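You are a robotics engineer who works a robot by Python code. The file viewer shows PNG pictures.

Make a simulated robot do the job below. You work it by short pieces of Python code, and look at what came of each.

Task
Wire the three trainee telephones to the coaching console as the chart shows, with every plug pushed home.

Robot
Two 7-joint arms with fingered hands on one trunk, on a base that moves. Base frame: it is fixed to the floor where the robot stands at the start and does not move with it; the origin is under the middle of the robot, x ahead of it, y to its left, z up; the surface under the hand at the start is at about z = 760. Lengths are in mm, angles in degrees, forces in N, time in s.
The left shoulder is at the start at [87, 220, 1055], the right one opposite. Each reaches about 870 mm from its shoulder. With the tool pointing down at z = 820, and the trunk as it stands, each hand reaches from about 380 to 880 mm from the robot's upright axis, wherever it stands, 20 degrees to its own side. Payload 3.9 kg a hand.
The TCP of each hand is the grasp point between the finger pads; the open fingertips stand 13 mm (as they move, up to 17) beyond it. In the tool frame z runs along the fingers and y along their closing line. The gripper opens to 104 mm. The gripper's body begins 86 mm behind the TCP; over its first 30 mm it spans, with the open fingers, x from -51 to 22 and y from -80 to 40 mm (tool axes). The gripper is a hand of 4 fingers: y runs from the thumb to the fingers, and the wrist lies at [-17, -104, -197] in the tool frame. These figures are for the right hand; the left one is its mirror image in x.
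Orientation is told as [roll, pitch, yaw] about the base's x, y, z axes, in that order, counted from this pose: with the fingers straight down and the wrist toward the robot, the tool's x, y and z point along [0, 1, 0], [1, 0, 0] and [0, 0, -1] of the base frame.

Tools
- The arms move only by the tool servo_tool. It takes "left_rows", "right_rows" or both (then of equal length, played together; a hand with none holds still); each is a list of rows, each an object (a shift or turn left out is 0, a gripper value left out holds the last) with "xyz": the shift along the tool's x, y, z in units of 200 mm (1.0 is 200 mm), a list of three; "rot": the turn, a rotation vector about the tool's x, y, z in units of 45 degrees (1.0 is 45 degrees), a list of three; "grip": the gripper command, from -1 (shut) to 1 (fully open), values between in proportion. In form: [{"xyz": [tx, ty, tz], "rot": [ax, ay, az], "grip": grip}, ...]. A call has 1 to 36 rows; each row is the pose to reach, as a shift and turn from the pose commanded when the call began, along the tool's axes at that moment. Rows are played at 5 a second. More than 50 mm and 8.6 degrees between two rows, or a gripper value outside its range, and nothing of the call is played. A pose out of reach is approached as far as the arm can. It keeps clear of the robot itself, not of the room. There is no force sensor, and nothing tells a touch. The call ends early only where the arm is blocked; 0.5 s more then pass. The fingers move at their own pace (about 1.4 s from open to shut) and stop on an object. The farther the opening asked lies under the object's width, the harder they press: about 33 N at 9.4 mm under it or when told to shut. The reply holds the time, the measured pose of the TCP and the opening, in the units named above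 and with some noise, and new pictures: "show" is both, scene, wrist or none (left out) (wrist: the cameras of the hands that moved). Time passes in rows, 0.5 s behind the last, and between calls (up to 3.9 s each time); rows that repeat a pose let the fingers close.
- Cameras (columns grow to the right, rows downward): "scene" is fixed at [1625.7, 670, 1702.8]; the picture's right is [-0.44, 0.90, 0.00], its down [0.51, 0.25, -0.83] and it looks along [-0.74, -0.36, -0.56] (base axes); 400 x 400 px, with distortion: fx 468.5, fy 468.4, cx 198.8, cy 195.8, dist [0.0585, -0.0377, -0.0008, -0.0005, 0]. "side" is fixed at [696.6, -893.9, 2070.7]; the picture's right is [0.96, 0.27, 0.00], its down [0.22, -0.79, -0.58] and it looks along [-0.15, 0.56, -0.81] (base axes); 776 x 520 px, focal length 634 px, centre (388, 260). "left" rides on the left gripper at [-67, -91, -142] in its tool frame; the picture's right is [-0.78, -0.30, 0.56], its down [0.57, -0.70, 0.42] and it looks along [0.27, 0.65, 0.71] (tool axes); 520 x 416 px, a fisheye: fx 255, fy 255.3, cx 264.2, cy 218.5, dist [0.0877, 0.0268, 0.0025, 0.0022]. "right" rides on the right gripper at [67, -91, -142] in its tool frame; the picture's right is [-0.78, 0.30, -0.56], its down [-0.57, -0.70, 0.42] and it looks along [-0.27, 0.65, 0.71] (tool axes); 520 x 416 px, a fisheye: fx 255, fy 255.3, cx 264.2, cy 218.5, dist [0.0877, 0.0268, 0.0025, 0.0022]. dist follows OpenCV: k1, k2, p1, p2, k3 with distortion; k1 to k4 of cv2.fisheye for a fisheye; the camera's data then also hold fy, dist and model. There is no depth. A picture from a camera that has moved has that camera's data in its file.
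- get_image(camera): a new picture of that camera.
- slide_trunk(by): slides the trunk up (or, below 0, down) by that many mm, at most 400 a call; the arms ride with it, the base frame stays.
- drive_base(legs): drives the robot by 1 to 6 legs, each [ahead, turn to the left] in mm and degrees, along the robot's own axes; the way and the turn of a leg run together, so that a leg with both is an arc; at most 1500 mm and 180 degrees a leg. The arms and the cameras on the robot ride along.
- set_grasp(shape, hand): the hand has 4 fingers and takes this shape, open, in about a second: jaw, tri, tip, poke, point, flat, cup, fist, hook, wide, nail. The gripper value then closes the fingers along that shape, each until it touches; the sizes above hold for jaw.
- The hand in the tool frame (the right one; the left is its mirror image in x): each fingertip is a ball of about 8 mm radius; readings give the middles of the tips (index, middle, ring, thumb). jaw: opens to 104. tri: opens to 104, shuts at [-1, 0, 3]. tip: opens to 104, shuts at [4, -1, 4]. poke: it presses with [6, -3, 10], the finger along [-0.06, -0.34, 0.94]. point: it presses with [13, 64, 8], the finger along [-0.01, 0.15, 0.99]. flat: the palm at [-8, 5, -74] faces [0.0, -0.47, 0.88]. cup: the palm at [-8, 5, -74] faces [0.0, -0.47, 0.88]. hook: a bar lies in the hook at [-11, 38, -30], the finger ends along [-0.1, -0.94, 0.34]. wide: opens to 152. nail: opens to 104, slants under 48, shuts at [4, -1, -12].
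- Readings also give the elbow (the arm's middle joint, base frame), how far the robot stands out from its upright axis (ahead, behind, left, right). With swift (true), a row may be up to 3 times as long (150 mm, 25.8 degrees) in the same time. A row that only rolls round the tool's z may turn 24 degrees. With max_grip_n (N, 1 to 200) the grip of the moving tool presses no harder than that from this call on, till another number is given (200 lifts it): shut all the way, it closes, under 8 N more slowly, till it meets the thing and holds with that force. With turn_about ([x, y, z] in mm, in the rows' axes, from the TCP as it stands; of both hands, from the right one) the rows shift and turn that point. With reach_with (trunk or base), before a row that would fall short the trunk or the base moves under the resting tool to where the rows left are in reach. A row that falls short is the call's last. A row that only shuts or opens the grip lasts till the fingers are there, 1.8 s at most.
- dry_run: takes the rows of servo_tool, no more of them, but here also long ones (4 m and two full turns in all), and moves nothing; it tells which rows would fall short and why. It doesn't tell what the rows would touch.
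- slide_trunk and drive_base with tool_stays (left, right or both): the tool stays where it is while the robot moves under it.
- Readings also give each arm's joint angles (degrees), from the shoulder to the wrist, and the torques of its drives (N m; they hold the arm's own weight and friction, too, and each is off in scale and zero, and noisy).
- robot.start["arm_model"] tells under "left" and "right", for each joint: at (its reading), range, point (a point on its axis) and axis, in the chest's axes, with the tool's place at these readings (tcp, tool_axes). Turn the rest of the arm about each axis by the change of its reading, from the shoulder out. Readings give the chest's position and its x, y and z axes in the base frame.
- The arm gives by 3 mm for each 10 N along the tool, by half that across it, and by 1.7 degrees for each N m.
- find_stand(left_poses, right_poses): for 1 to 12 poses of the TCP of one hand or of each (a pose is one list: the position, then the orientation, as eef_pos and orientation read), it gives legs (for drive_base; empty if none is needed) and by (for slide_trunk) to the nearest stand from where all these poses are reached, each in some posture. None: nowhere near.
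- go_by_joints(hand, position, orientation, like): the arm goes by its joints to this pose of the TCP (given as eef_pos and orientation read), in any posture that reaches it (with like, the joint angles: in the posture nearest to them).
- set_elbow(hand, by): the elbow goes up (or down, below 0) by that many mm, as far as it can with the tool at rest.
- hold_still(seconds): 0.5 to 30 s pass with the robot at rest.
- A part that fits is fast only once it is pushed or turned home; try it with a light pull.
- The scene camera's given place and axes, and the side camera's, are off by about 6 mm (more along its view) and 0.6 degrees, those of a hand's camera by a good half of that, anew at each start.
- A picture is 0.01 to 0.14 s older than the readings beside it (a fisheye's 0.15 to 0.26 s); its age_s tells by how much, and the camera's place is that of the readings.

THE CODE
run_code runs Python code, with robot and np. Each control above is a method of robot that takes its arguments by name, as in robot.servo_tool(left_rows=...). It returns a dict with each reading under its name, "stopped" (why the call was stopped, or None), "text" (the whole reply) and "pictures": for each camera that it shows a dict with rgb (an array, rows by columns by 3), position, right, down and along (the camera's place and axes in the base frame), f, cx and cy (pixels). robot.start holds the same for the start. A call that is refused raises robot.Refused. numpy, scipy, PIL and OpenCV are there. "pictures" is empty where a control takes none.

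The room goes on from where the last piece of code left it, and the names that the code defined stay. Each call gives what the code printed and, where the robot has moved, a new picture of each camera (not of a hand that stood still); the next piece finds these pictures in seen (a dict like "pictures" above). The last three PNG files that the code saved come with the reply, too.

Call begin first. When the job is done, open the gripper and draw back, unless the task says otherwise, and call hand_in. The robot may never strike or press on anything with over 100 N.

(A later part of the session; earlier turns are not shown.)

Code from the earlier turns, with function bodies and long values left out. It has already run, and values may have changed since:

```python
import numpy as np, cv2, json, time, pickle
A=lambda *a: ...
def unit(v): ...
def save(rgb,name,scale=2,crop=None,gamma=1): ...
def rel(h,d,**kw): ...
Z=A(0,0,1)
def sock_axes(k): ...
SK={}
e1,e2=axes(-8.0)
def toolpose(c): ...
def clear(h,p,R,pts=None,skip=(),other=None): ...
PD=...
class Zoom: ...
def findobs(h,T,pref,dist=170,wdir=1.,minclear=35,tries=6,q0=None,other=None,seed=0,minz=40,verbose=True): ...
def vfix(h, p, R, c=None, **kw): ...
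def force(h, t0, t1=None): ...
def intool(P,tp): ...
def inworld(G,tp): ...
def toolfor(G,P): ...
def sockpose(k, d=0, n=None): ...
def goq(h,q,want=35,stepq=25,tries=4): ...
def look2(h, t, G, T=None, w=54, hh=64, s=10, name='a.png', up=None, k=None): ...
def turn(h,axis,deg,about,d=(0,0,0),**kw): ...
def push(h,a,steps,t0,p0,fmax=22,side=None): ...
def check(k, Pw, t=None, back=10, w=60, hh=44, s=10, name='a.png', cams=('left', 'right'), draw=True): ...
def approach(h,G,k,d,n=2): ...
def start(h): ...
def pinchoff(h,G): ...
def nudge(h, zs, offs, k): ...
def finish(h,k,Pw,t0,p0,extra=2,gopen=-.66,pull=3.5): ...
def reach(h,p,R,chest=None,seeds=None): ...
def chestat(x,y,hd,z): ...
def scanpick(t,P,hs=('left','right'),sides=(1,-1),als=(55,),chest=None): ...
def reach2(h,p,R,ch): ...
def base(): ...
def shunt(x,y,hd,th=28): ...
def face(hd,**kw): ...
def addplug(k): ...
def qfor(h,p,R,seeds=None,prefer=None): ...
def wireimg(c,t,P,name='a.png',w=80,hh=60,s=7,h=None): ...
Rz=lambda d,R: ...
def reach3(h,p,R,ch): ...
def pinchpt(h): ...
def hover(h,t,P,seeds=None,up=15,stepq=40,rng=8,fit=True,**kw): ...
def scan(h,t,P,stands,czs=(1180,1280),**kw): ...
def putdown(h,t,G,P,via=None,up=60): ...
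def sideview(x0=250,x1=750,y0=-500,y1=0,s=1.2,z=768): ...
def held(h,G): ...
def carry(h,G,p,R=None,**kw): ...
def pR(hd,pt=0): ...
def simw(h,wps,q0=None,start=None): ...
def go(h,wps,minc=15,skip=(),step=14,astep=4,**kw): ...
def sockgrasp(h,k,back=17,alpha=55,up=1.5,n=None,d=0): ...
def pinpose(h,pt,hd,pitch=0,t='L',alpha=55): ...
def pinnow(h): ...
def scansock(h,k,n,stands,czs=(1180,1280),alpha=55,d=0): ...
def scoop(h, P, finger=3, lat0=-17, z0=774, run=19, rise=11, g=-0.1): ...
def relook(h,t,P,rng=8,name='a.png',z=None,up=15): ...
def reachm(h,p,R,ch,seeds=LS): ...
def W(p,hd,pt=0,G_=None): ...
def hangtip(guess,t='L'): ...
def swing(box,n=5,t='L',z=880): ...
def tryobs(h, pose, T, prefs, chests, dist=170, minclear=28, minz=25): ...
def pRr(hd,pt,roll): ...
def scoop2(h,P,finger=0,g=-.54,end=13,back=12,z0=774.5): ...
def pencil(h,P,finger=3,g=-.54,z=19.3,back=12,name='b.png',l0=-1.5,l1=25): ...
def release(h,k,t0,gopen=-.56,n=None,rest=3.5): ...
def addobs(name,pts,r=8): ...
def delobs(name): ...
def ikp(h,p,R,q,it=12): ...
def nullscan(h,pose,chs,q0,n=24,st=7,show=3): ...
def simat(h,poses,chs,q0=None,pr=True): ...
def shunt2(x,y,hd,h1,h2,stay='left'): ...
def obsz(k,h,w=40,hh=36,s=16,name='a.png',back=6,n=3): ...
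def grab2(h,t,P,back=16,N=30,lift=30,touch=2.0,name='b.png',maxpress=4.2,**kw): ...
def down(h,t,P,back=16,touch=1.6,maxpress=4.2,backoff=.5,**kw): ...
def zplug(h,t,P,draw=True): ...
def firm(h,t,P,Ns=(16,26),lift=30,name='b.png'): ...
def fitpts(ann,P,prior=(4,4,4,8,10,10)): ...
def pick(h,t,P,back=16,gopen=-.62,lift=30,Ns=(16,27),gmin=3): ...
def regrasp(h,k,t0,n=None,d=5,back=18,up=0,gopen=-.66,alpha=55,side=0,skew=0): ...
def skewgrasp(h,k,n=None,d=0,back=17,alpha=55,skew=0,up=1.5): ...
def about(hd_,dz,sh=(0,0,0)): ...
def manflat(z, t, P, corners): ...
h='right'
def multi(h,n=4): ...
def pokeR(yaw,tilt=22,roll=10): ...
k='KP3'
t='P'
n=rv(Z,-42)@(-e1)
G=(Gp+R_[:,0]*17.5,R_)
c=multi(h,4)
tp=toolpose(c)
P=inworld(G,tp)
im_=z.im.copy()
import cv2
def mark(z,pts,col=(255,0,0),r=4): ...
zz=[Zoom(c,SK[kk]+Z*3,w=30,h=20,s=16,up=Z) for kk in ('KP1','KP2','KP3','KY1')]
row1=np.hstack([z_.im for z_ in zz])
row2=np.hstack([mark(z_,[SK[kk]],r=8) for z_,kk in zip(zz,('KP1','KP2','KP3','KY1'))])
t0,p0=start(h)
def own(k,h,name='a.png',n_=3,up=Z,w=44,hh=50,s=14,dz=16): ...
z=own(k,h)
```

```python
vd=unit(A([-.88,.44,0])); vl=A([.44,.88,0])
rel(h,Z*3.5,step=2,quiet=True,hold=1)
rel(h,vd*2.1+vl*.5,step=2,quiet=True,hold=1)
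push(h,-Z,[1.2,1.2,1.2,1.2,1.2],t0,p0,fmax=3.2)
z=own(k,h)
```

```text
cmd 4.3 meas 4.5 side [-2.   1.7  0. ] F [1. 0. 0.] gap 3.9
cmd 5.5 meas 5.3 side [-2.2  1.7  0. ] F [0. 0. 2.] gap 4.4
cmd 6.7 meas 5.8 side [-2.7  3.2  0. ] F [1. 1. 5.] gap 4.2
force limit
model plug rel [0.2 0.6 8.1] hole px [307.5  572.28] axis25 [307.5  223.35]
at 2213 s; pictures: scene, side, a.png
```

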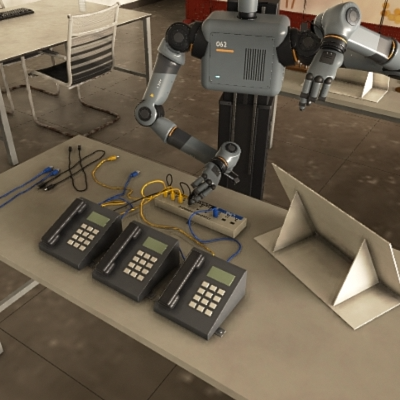

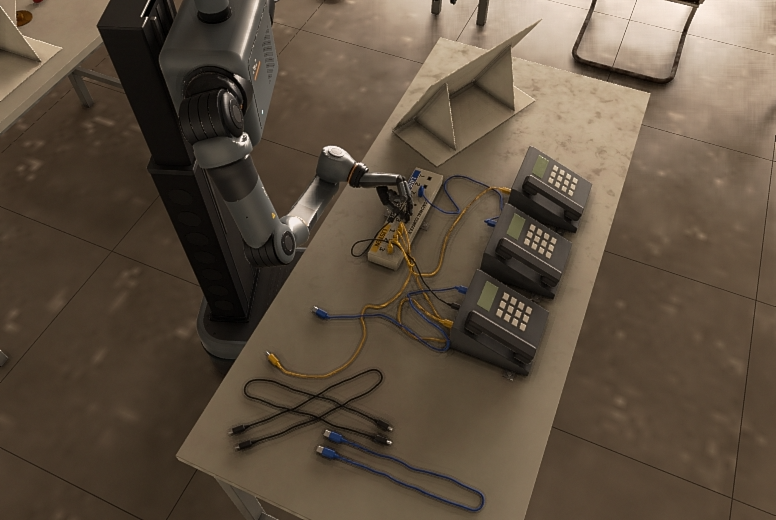

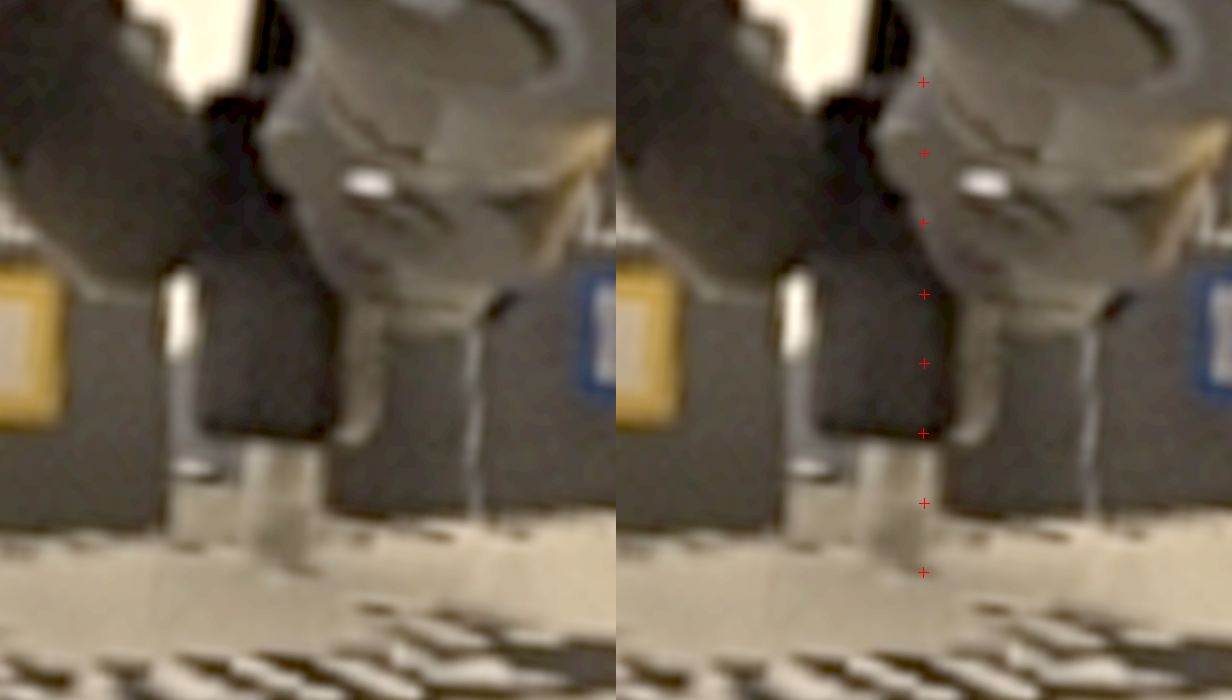

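```python
rel(h,Z*4.5,step=2,quiet=True,hold=1)
T=SK[k]+Z*12
qs=[]
for sd in range(5):
    r=findobs('left',T,(.4,.8,.42),dist=200,minclear=26,minz=45,wdir=3,tries=10,seed=sd+1); qs.append(r)
```

```text
obs left cost 23.5 q [  26.   72.  -33.  101.  119. -100.   75.] cam [ 470.  492. 1059.] d 471 dir [0.   0.84 0.54] pix [457. 135.] {'chart': (43, 'hand18')}
obs left cost 23.5 q [  26.   72.  -33.  101.  119. -100.   75.] cam [ 470.  492. 1059.] d 471 dir [0.   0.84 0.54] pix [457. 135.] {'chart': (43, 'hand18')}
obs left cost 22.7 q [ 52.  76. -65.  90. 130. -97.  60.] cam [ 495.  517. 1072.] d 499 dir [0.05 0.84 0.53] pix [455. 128.] {'chart': (44, 'hand18')}
obs left cost 23.5 q [  26.   72.  -33.  101.  119. -100.   75.] cam [ 470.  492. 1059.] d 471 dir [0.   0.84 0.54] pix [457. 135.] {'chart': (43, 'hand18')}
obs left cost 23.5 q [  26.   72.  -33.  101.  119. -100.   75.] cam [ 470.  492. 1059.] d 471 dir [0.   0.84 0.54] pix [457. 135.] {'chart': (43, 'hand18')}
at 2214 s; pictures: scene, right, side
```

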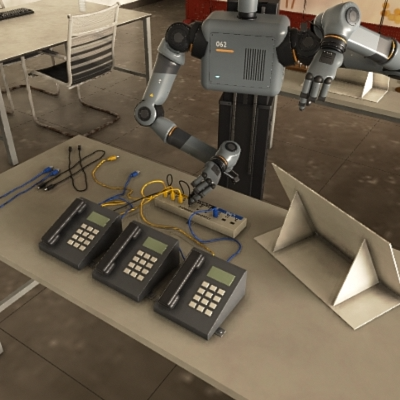

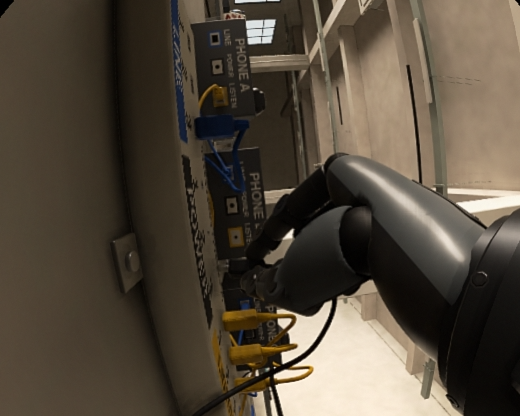

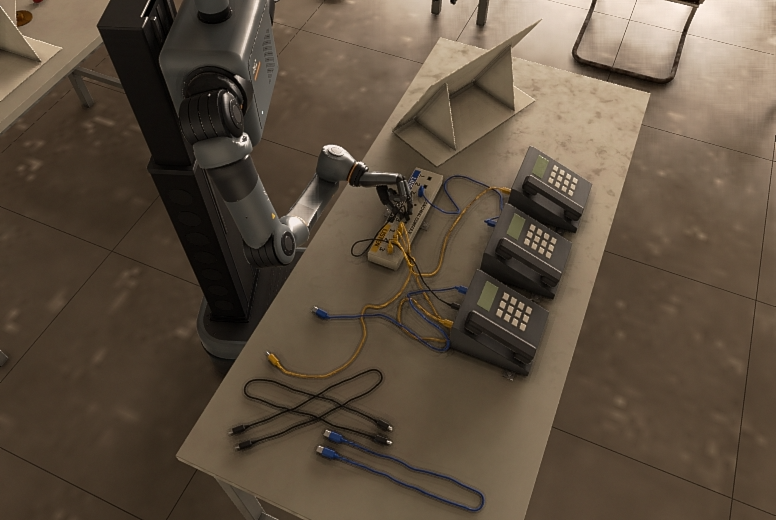

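```python
qs=[]
for sd,pref in enumerate([(.45,-.5,.72),(.45,-.5,.72),(.3,-.6,.72),(.65,-.1,.75),(.55,.3,.75)]):
    r=findobs('left',T,pref,dist=190,minclear=30,minz=50,wdir=2.5,tries=10,seed=sd+1); qs.append(r)
```

```text
obs left cost 1.0 q [ 84.  -6. -97.  50.  66. -94.  69.] cam [566. -21. 984.] d 233 dir [ 0.41 -0.5   0.76] pix [422. 346.] {'plugKL3': (35, 'hand5'), 'archB': (35, 'hand0')}
obs left cost 1.0 q [ 84.  -6. -97.  50.  66. -94.  69.] cam [566. -21. 984.] d 233 dir [ 0.41 -0.5   0.76] pix [422. 346.] {'plugKL3': (35, 'hand5'), 'archB': (35, 'hand0')}
obs left cost 0.6 q [ 81.  -5. -98.  56.  52. -97.  67.] cam [530. -30. 960.] d 208 dir [ 0.29 -0.6   0.74] pix [443. 345.] {'plugKL3': (35, 'hand5'), 'archB': (35, 'hand5')}
obs left cost 2.3 q [ 94.   5. -98.  55. 114. -98. 121.] cam [ 650.   67. 1035.] d 292 dir [ 0.62 -0.1   0.78] pix [334. 276.] {'plugKL3': (37, 'hand0'), 'archB': (35, 'hand1'), 'other': (40, 'hand5/hand11')}
obs left cost 16.2 q [  42.   11.  -48.   80.   24. -102.   24.] cam [ 503.  136. 1000.] d 201 dir [0.17 0.2  0.97] pix [472. 146.] {'chart': (49, 'fore'), 'console': (33, 'hand0'), 'plugKL3': (26, 'hand2'), 'archB': (42, 'hand6')}
at 2214 s; pictures: none, as the robot has not moved
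```

```python
addobs('cordK',[SK[k]+Z*60,SK[k]+Z*85-e1*15-e2*15,SK[k]+Z*55-e1*40-e2*60,SK[k]+Z*10-e1*60-e2*100],r=8)
r=goq('left',qs[0],want=30)
out=look2(h,t,G,T=SK[k]+Z*14,w=48,hh=54,s=13,up=Z)
```

```text
goq vias 1 clear 30
left t 2220.0 pos [575.  137.9 885.1] rpy [36.8 15.7 22.2] gap 20.1 err [-0.02  0.2  -1.1 ] [0.11 0.2  0.22] 
   q [ 82.7  -5.5 -94.5  49.5  63.1 -95.1  68.8] elbow [ 323.6  259.5 1179.3] stopped None
left clear {}
loc right ['AL', 'AP', 'BP', 'BY'] shift [-0.6  -1.21  0.47] [-0.06  0.07 -0.06] rms 0.03
loc left ['KL1', 'KL2', 'KP1', 'BP', 'BY'] shift [ 0.37 -1.41  0.38] [0.02 0.01 0.04] rms 0.06
pred left {'tip': [313.0, 453.0], 'base': [314.0, 372.0], 'rear': [314.0, 145.0], 'boot': [314.0, 42.0]}
pred right {'tip': [311.0, 507.0], 'base': [311.0, 379.0], 'rear': [311.0, 52.0], 'boot': [311.0, -80.0]}
at 2221 s; pictures: scene, left, side, a.png
```

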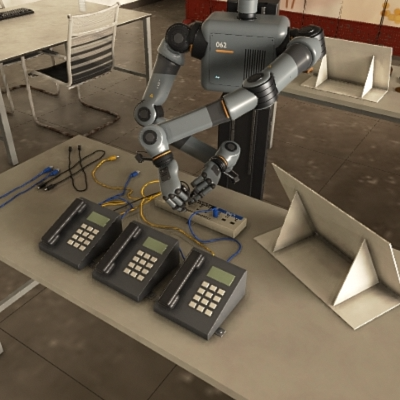

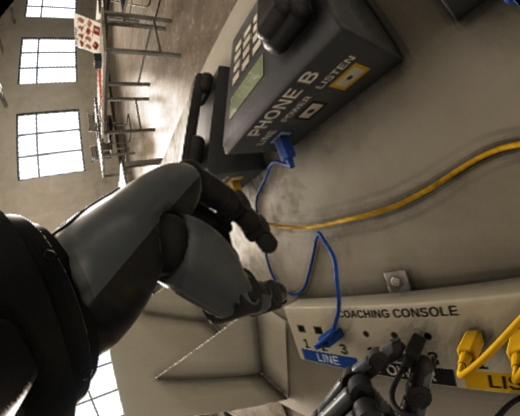

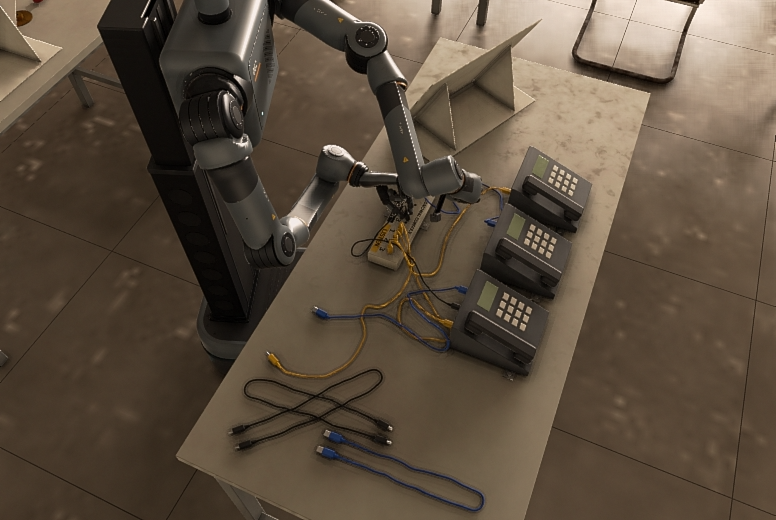

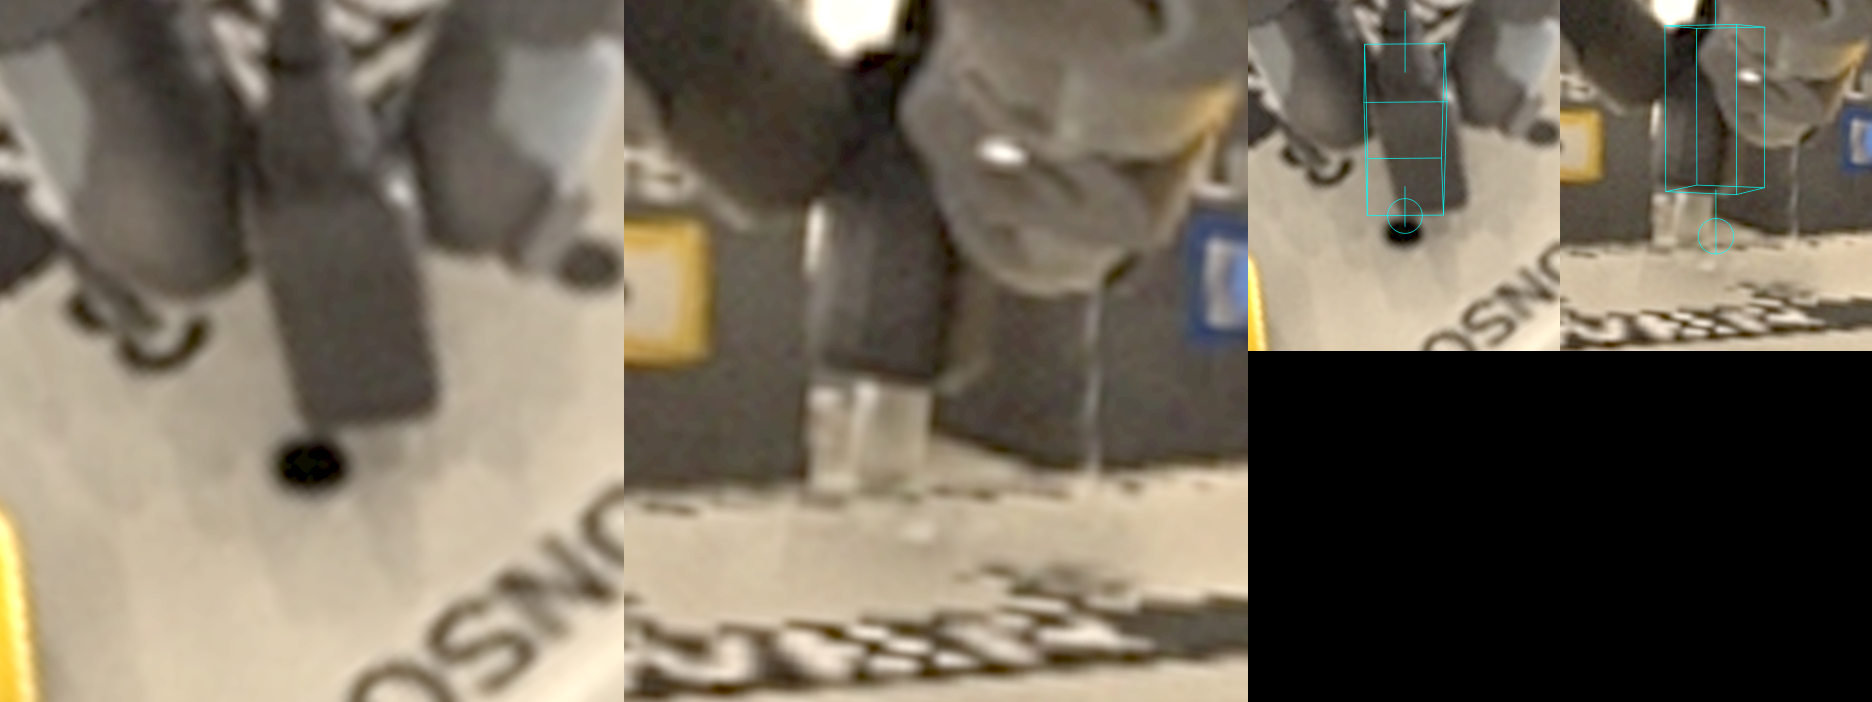

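```python
zl,zr,P,tp=out
w=5.2
ann=[(zl,(0,w,-w),305,430),(zl,(0,-w,-w),440,412),(zl,(-25,w,-w),250,192),(zl,(-25,-w,-w),395,175),(zl,(-34,0,0),293,45),(zr,(0,0,0),269,383),(zr,(7.5,0,0),263,485)]
P1=fitpts(ann,P,prior=(5,5,5,15,15,15))
P1=P1[:2]; print(P1[0]-SK[k],np.round(P1[1],2))
def wire(z,t,P):
    d=PD[t]; im=z.im.copy(); W_,H_,L_=d['W']/2,d['H']/2,d['L']
    cs=[(x,y,zz) for x in (0,-L_) for y,zz in ((W_,H_),(W_,-H_),(-W_,-H_),(-W_,H_))]
    u=[tuple(int(round(v)) for v in z.px(P[0]+P[1]@A(c_))) for c_ in cs]
    for i in range(4):
        for a_,b_ in ((i,(i+1)%4),(4+i,4+(i+1)%4),(i,4+i)): cv2.line(im,u[a_],u[b_],(0,255,255),1)
    ends=[tuple(int(round(v)) for v in z.px(P[0]+P[1][:,0]*x)) for x in (d['nl'],0,-L_,-L_-10)]
    cv2.line(im,ends[0],ends[1],(255,0,255),1); cv2.line(im,ends[2],ends[3],(255,0,255),1)
    return im
save(np.hstack([wire(zl,t,P1),wire(zr,t,P1)]),'a.png',1)
```

```text
fit dx [ 0.69 -3.59  0.3  -5.72  3.75 -7.93] res mm [-0.3  0.4 -0.4 -0.1 -0.   0.5 -0.  -0.2  0.2 -0.3 -0.1  0.3 -0.4 -0.4]
[ 2.88  2.39 11.09] [[ 0.15 -0.69 -0.71]
 [ 0.04 -0.71  0.7 ]
 [-0.99 -0.13 -0.08]]
at 2221 s; pictures: a.png
```

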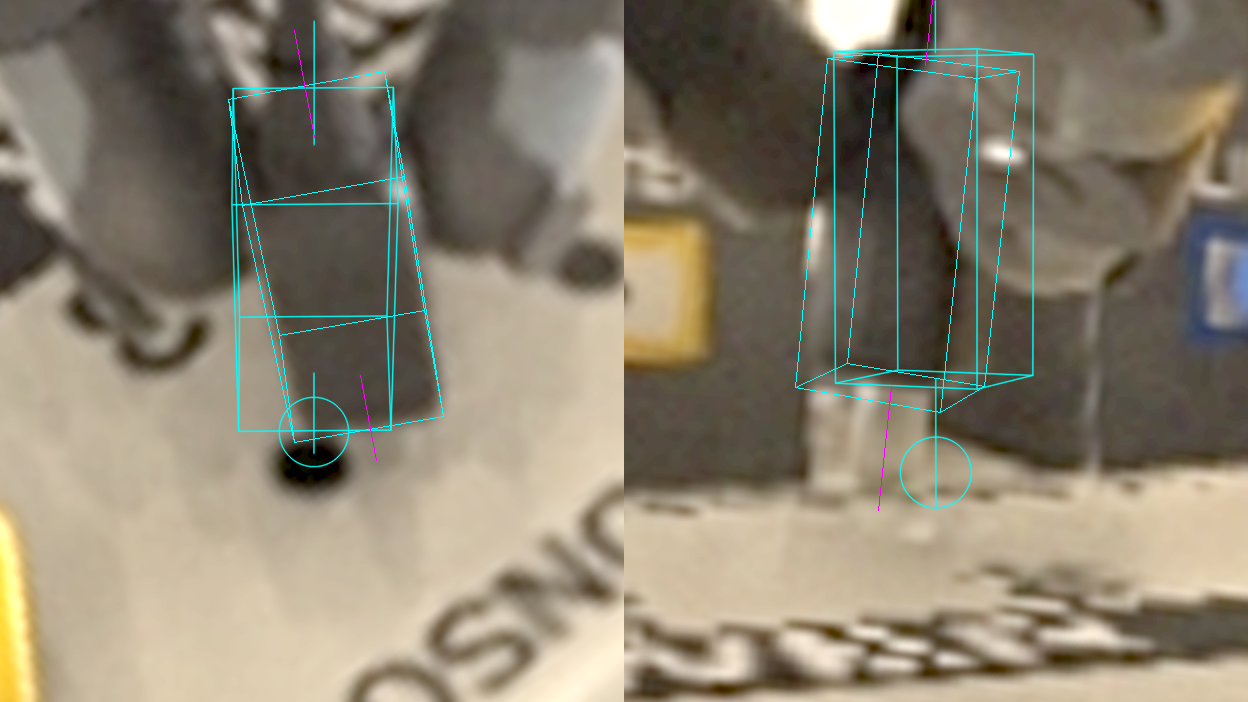

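```python
G=intool(P1,tp)
n=unit(A([P1[1][0,2],P1[1][1,2],0])); print(n)
pt,Rt=toolfor(G,sockpose(k,14,n)); print({k_:v for k_,v in clear(h,pt,Rt).items() if v[0]<30}); print({k_:v for k_,v in clear(h,*toolfor(G,sockpose(k,0,n))).items() if v[0]<30})
rel(h,Z*3,quiet=True)
vfix(h,pt,Rt,step=3,astep=2.5); vfix(h,pt,Rt,step=3)
out=look2(h,t,G,T=SK[k]+Z*14,w=48,hh=54,s=13,up=Z)
```

```text
[-0.71  0.7   0.  ]
{'console': (21, 'hand5'), 'plugKY1': (9, 'hand5'), 'plugKL3': (14, 'hand4'), 'arch': (14, 'hand5'), 'archB': (29, 'hand3'), 'cordK': (0, 'hand12')}
{'console': (7, 'hand5'), 'plugKY1': (9, 'hand5'), 'plugKL3': (14, 'hand4'), 'arch': (14, 'hand5'), 'archB': (28, 'hand4'), 'cordK': (1, 'hand12')}
vfix d [ 0.69 -1.77  0.01] [-2.48  8.49 -0.23]
vfix d [ 0.39  0.86 -0.02] [ 0.1   0.13 -0.01]
loc right ['AL', 'AP', 'BP'] shift [ 0.06 -0.46  0.17] [-0.06  0.03 -0.02] rms 0.02
loc left ['KL1', 'KL2', 'KP1', 'KP2', 'KP3', 'BP', 'BY'] shift [ 0.14 -1.04  0.72] [0.09 0.06 0.04] rms 0.12
pred left {'tip': [305.0, 435.0], 'base': [304.0, 353.0], 'rear': [304.0, 122.0], 'boot': [303.0, 18.0]}
pred right {'tip': [318.0, 479.0], 'base': [318.0, 353.0], 'rear': [318.0, 26.0], 'boot': [318.0, -111.0]}
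at 2225 s; pictures: scene, right, side, a.png
```

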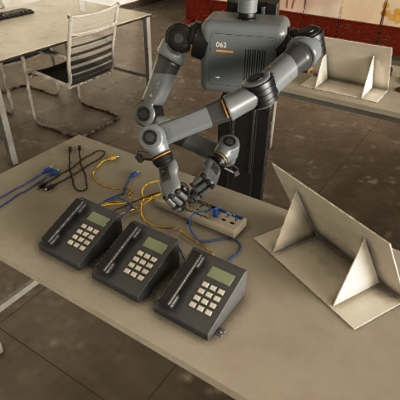

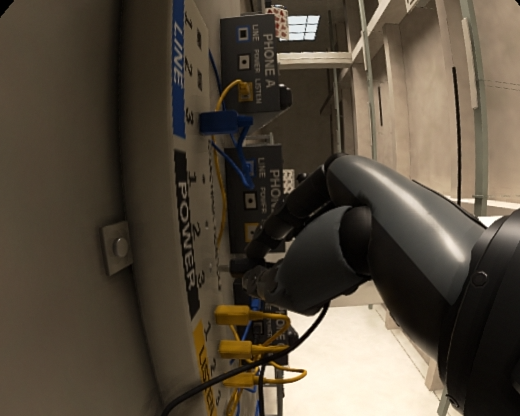

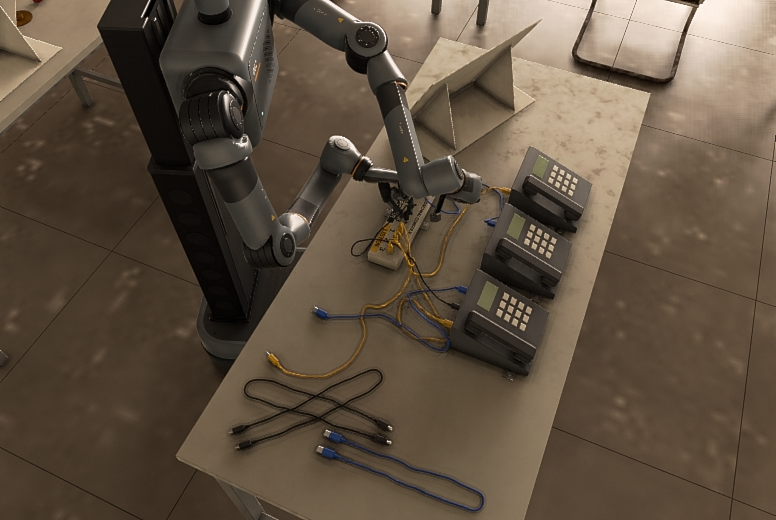

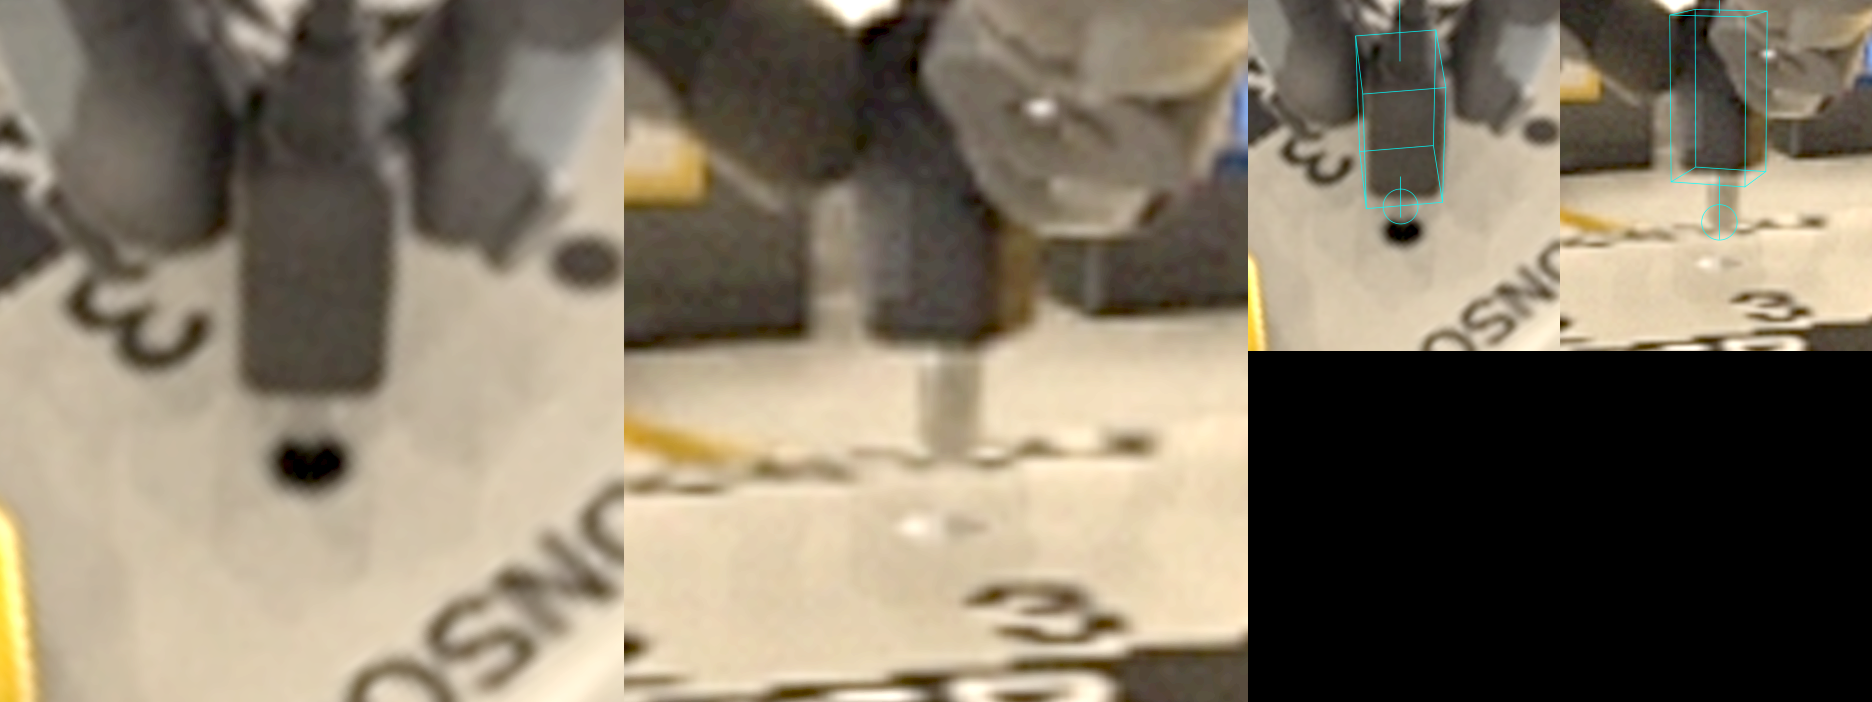

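```python
zl,zr,P,tp=out
ann=[(zl,(0,w,-w),243,397),(zl,(0,-w,-w),385,395),(zl,(-25,w,-w),243,172),(zl,(-25,-w,-w),393,172),(zl,(-34,0,0),320,15),(zr,(0,0,0),327,346),(zr,(7.5,0,0),326,448)]
P1=fitpts(ann,P,prior=(4,4,4,8,8,8))[:2]
tipw=P1[0]+P1[1][:,0]*8; print('face',P1[0]-SK[k],'tip',tipw-SK[k],np.round(P1[1][:,0],3))
d=SK[k]-tipw; d[2]=0
rel(h,d,quiet=True,hold=1)
t0,p0=start(h)
push(h,-Z,[1.5,1.5,1.5,1.2,1.2,1.2,1.2,1.2],t0,p0,fmax=4.5)
out=look2(h,t,G,T=SK[k]+Z*14,w=48,hh=54,s=13,up=Z)
```

```text
fit dx [-0.43  0.16  0.18  1.1   0.06  2.07] res mm [-0.3  0.4 -0.7  0.1  0.2 -0.1  0.1 -0.5 -0.1  0.5 -0.6  0.1 -0.2 -0.4]
face [-0.6  -0.4  14.28] tip [-0.78 -0.62  6.29] [-0.02 -0.03 -1.  ]
cmd 1.5 meas 2.8 side [1.4 0.5 0. ] F [ 0. -0. -0.] gap 5.9
cmd 3.0 meas 3.0 side [ 0.6 -0.7  0. ] F [-0. -0.  0.] gap 5.9
cmd 4.5 meas 6.4 side [0.3 1.  0. ] F [0. 0. 0.] gap 5.9
cmd 5.7 meas 7.2 side [0.7 0.9 0. ] F [-1. -0.  0.] gap 5.9
cmd 6.9 meas 7.4 side [0.  0.5 0. ] F [-0. -0.  2.] gap 5.9
cmd 8.1 meas 9.1 side [0.  1.9 0. ] F [-0.  1.  3.] gap 4.2
cmd 9.3 meas 10.5 side [0.3 1.7 0. ] F [1. 2. 3.] gap 3.7
cmd 10.5 meas 10.6 side [0.  1.7 0. ] F [2. 2. 3.] gap 3.7
loc right ['AL', 'AP', 'BP'] shift [ 0.15 -0.54  0.21] [-0.07  0.04 -0.05] rms 0.02
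loc left ['KL1', 'KL2', 'KP1', 'BP', 'BY'] shift [ 0.57 -1.31  0.35] [0.   0.01 0.04] rms 0.06
pred left {'tip': [334.0, 483.0], 'base': [335.0, 405.0], 'rear': [336.0, 187.0], 'boot': [336.0, 89.0]}
pred right {'tip': [280.0, 591.0], 'base': [280.0, 465.0], 'rear': [280.0, 141.0], 'boot': [280.0, 7.0]}
at 2232 s; pictures: scene, right, side, a.png
```

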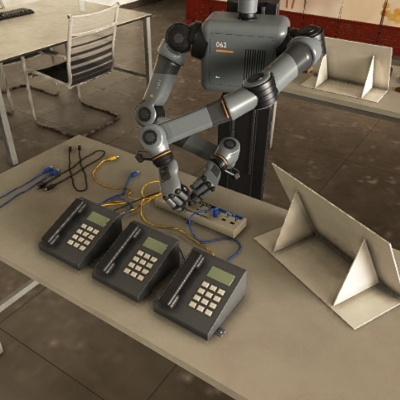

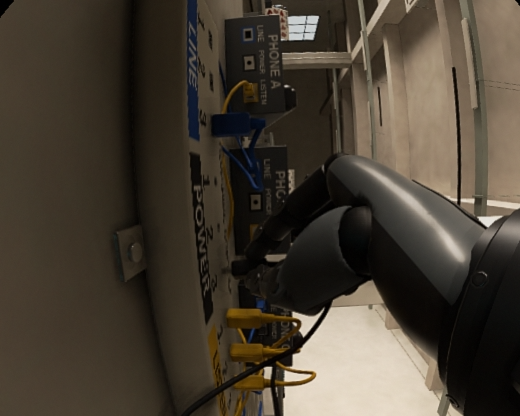

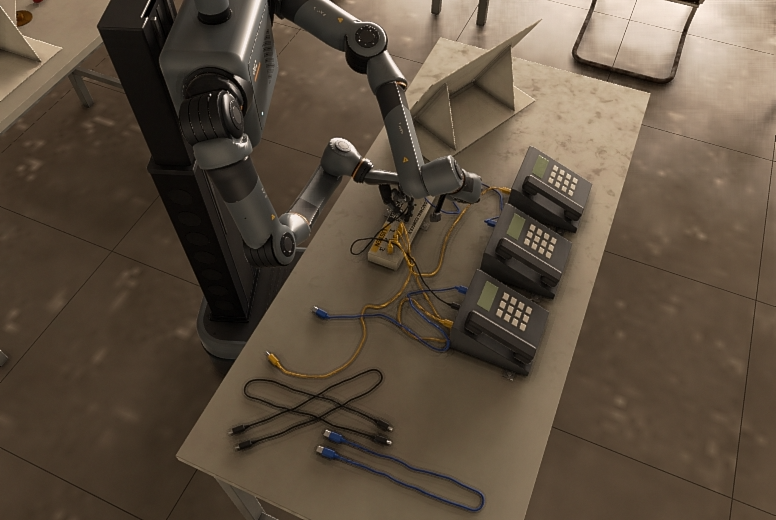

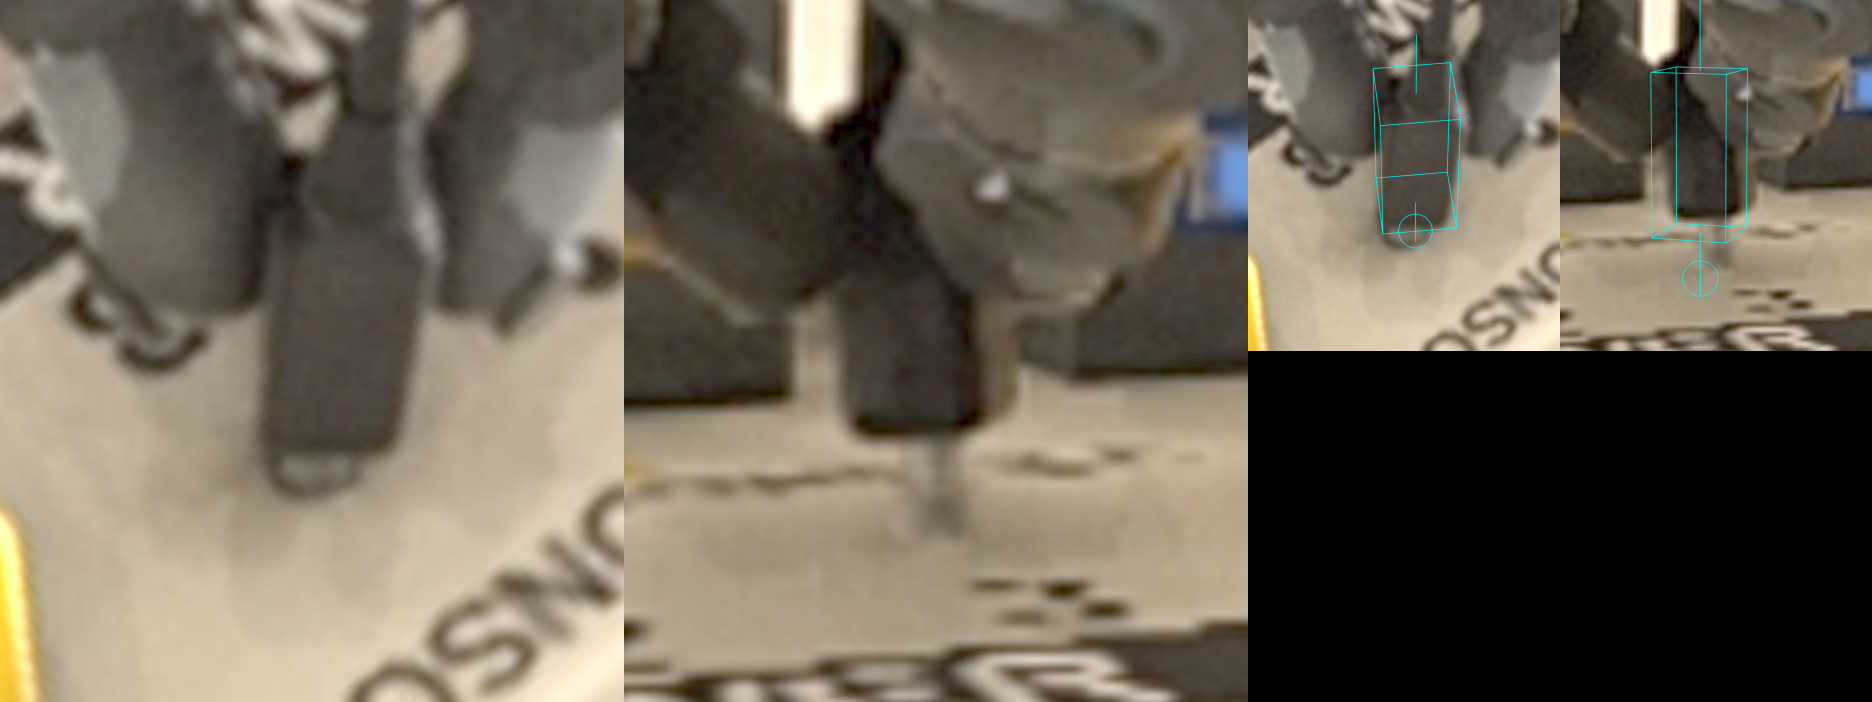

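```python
zl,zr,P,tp=out
hl=zl.px(SK[k]); hr=zr.px(SK[k]); print(hl,hr)
ann=[(zl,(0,w,-w),262,458),(zl,(0,-w,-w),398,456),(zl,(-25,w,-w),275,228),(zl,(-25,-w,-w),425,232),(zl,(-33,0,0),372,120),(zr,(0,0,0),306,436),(zr,(7.3,0,0),*hr),(zl,(7.3,0,0),*hl)]
P1=fitpts(ann,P,prior=(4,4,4,8,8,8))[:2]
pin=P1[0]-P1[1][:,0]*19-SK[k]; print('face',P1[0]-SK[k],'pinch',pin,np.round(P1[1][:,0],3))
d=-pin*1.0; d[2]=0
rel(h,d,quiet=True,hold=1,step=1)
print(force(h,t0))
push(h,-Z,[1.,1.,1.],t0,p0,fmax=8)
out=look2(h,t,G,T=SK[k]+Z*14,w=48,hh=54,s=13,up=Z)
```

```text
[311.5  463.66] [311.5  528.06]
fit dx [-2.06  1.25 -1.7   3.07 -0.15  5.1 ] res mm [-0.3 -0.1 -0.5  0.2  0.7  0.6  0.3  0.5 -0.7 -1.1 -0.3 -0.  -0.1 -0.   0.1  0. ]
face [0.58 0.52 7.27] pinch [ 1.75  1.67 26.2 ] [-0.06 -0.06 -1.  ]
[2.61 1.86 4.57]
cmd 11.5 meas 9.6 side [-1.9  0.4  0. ] F [2. 2. 6.] gap 3.6
cmd 12.5 meas 11.3 side [-1.3  0.2  0. ] F [3. 3. 7.] gap 3.6
cmd 13.5 meas 11.7 side [-1.4  0.3  0. ] F [4. 3. 8.] gap 3.6
loc right ['AL', 'AP', 'BP'] shift [-0.9  -1.1   1.04] [-0.04  0.1   0.03] rms 0.03
loc left ['KL1', 'KL2', 'KP1', 'BP', 'BY'] shift [ 0.48 -1.33  0.38] [0.01 0.01 0.04] rms 0.07
pred left {'tip': [311.0, 499.0], 'base': [310.0, 422.0], 'rear': [308.0, 206.0], 'boot': [307.0, 109.0]}
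pred right {'tip': [306.0, 610.0], 'base': [306.0, 484.0], 'rear': [308.0, 160.0], 'boot': [308.0, 26.0]}
at 2235 s; pictures: scene, side, a.png
```

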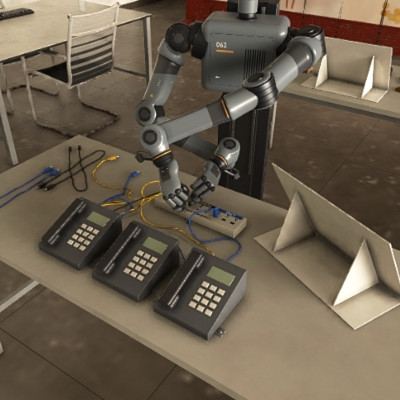

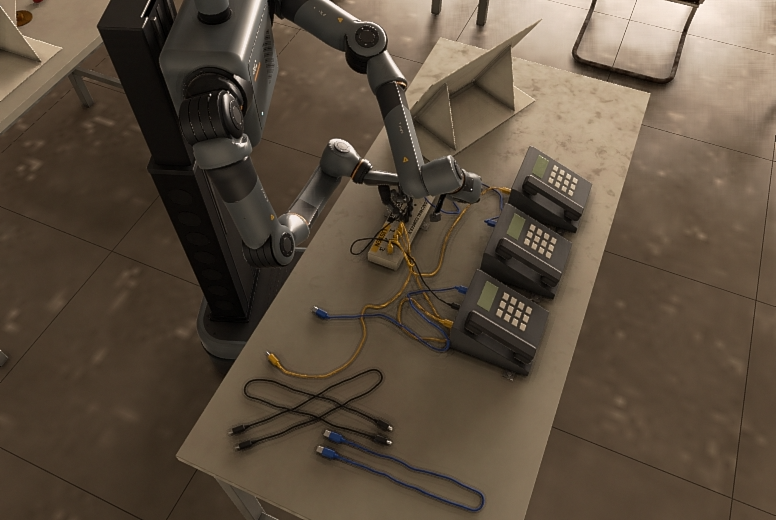

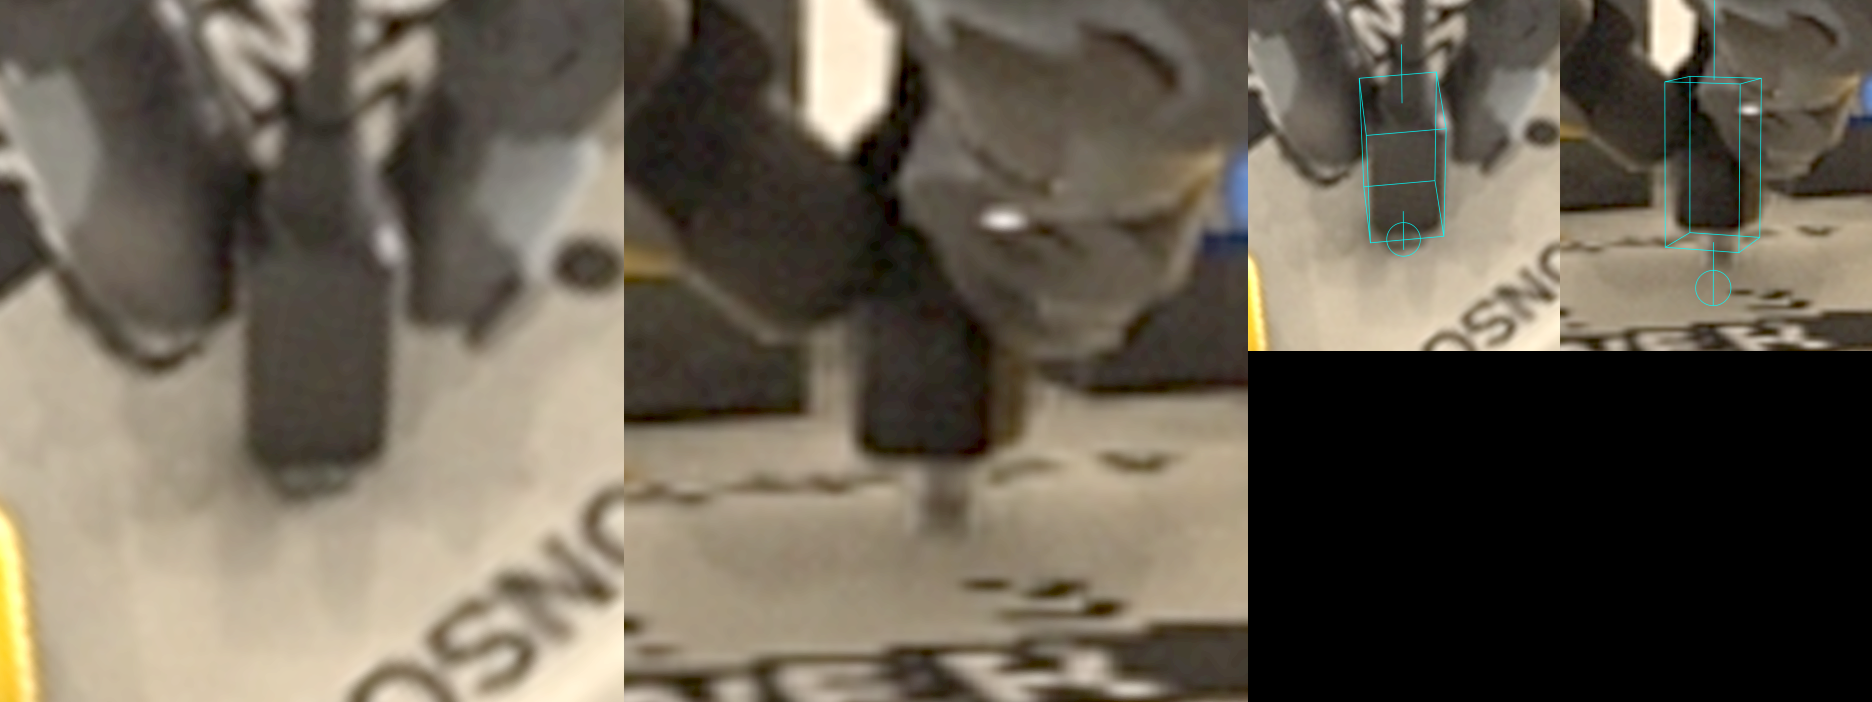

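```python
push(h,-Z,[1.2,1.2,1.2,1.2,1.2],t0,p0,fmax=15)
out=look2(h,t,G,T=SK[k]+Z*14,w=48,hh=54,s=13,up=Z)
```

```text
cmd 14.7 meas 11.8 side [-2.   1.3  0. ] F [ 1.  2. 10.] gap 3.3
cmd 15.9 meas 12.3 side [-1.3  2.   0. ] F [ 1.  2. 11.] gap 3.3
cmd 17.1 meas 12.8 side [-1.6  2.   0. ] F [ 1.  2. 13.] gap 3.2
cmd 18.3 meas 15.3 side [-2.6  0.9  0. ] F [ 1.  2. 11.] gap 3.2
cmd 19.5 meas 15.2 side [-2.5  1.5  0. ] F [-0.  2. 11.] gap 3.2
loc right ['AL', 'AP', 'BP'] shift [ 0.26 -0.73  0.4 ] [-0.1   0.07 -0.11] rms 0.04
loc left ['KL1', 'KL2', 'KP1', 'BP', 'BY'] shift [ 0.05 -0.54  1.03] [-0.23 -0.03 -0.04] rms 0.06
pred left {'tip': [309.0, 523.0], 'base': [308.0, 448.0], 'rear': [306.0, 239.0], 'boot': [305.0, 146.0]}
pred right {'tip': [301.0, 677.0], 'base': [302.0, 550.0], 'rear': [303.0, 225.0], 'boot': [303.0, 91.0]}
at 2239 s; pictures: scene, right, side, a.png
```

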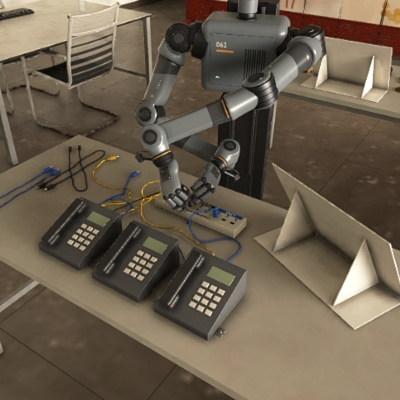

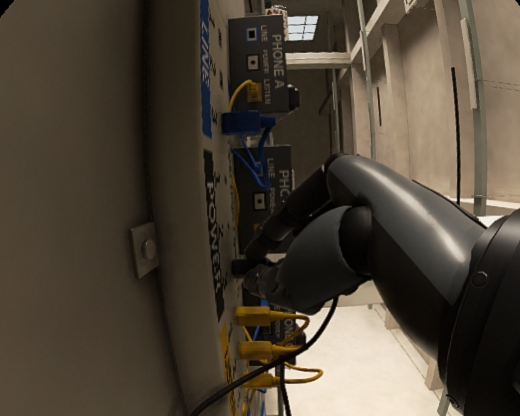

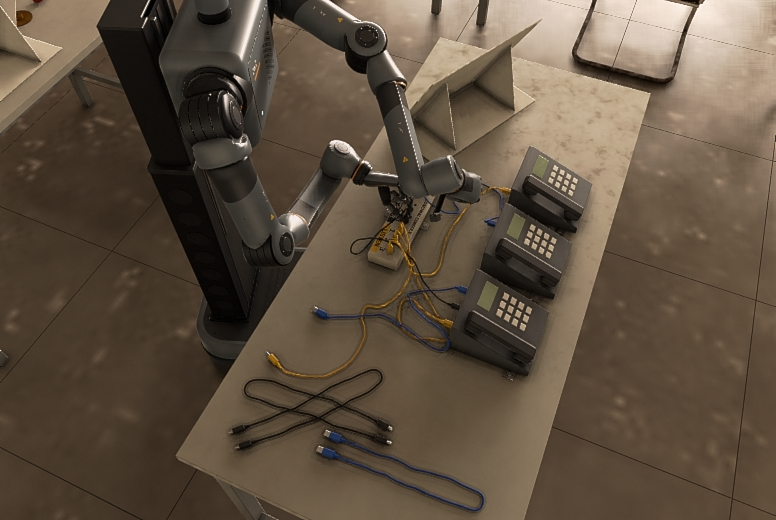

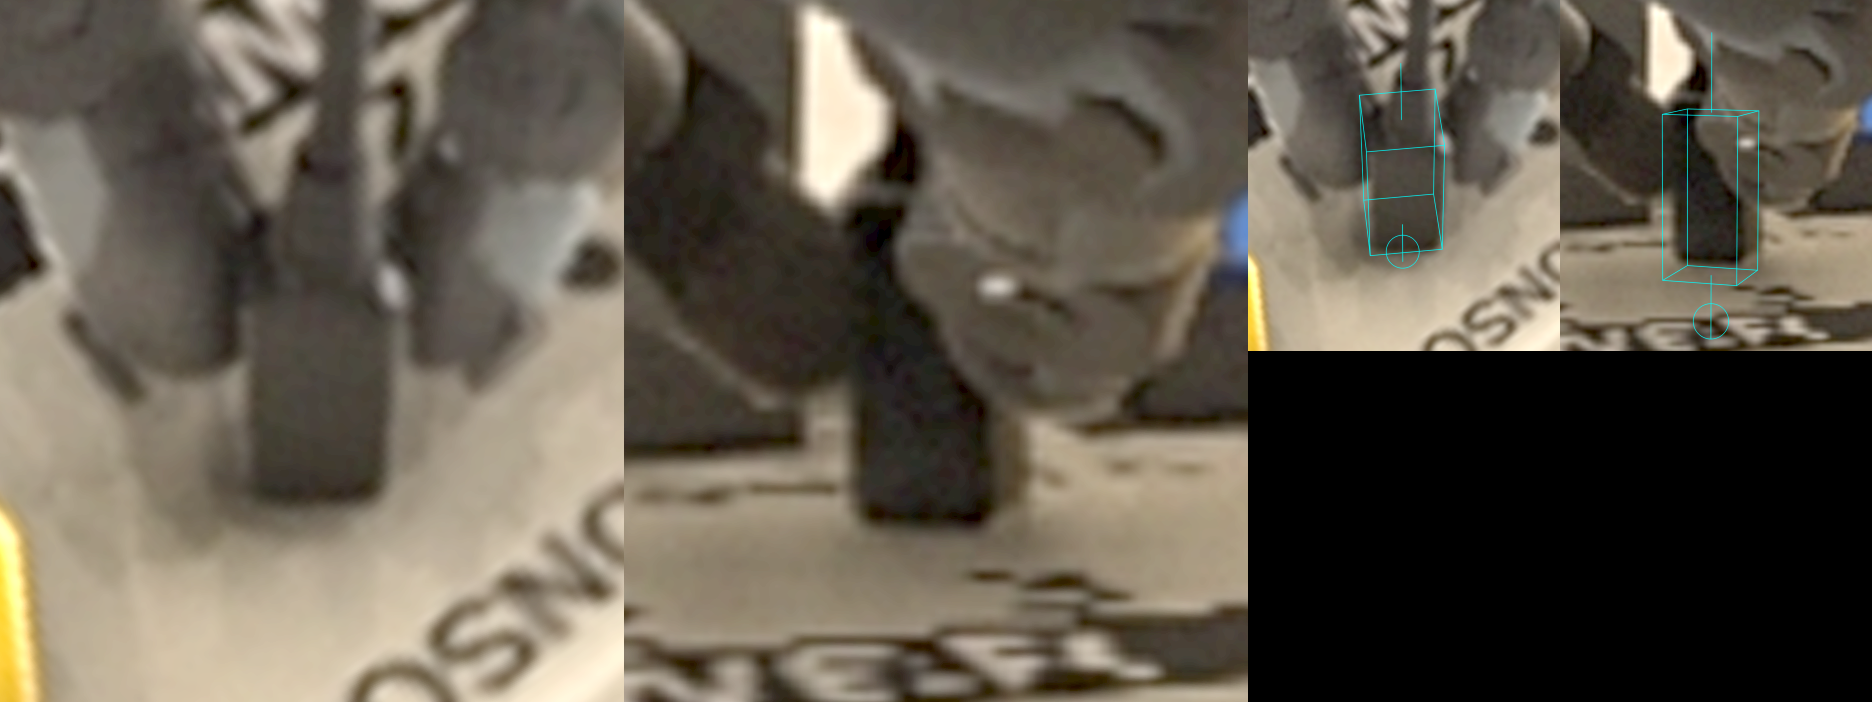

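```python
push(h,-Z,[1.2,1.2,1.2,1.0,1.0],t0,p0,fmax=18)
out=look2(h,t,G,T=SK[k]+Z*14,w=48,hh=54,s=13,up=Z)
```

```text
cmd 20.7 meas 15.6 side [-2.5  1.7  0. ] F [ 1.  1. 12.] gap 2.8
cmd 21.9 meas 17.9 side [-2.5  1.2  0. ] F [-0.  1. 14.] gap 3.2
cmd 23.1 meas 18.1 side [-2.5  1.3  0. ] F [-0.  0. 17.] gap 3.2
cmd 24.1 meas 18.3 side [-2.7  1.2  0. ] F [ 0. -0. 19.] gap 3.6
force limit
loc right ['AL', 'AP', 'BP'] shift [-0.39 -0.42  1.55] [-0.01  0.12  0.06] rms 0.03
loc left ['KL1', 'KL2', 'KP1', 'BP', 'BY'] shift [-0.03 -0.79  0.6 ] [-0.11  0.02 -0.03] rms 0.06
pred left {'tip': [311.0, 532.0], 'base': [310.0, 458.0], 'rear': [306.0, 251.0], 'boot': [305.0, 158.0]}
pred right {'tip': [300.0, 692.0], 'base': [301.0, 565.0], 'rear': [303.0, 240.0], 'boot': [304.0, 107.0]}
at 2242 s; pictures: scene, side, a.png
```

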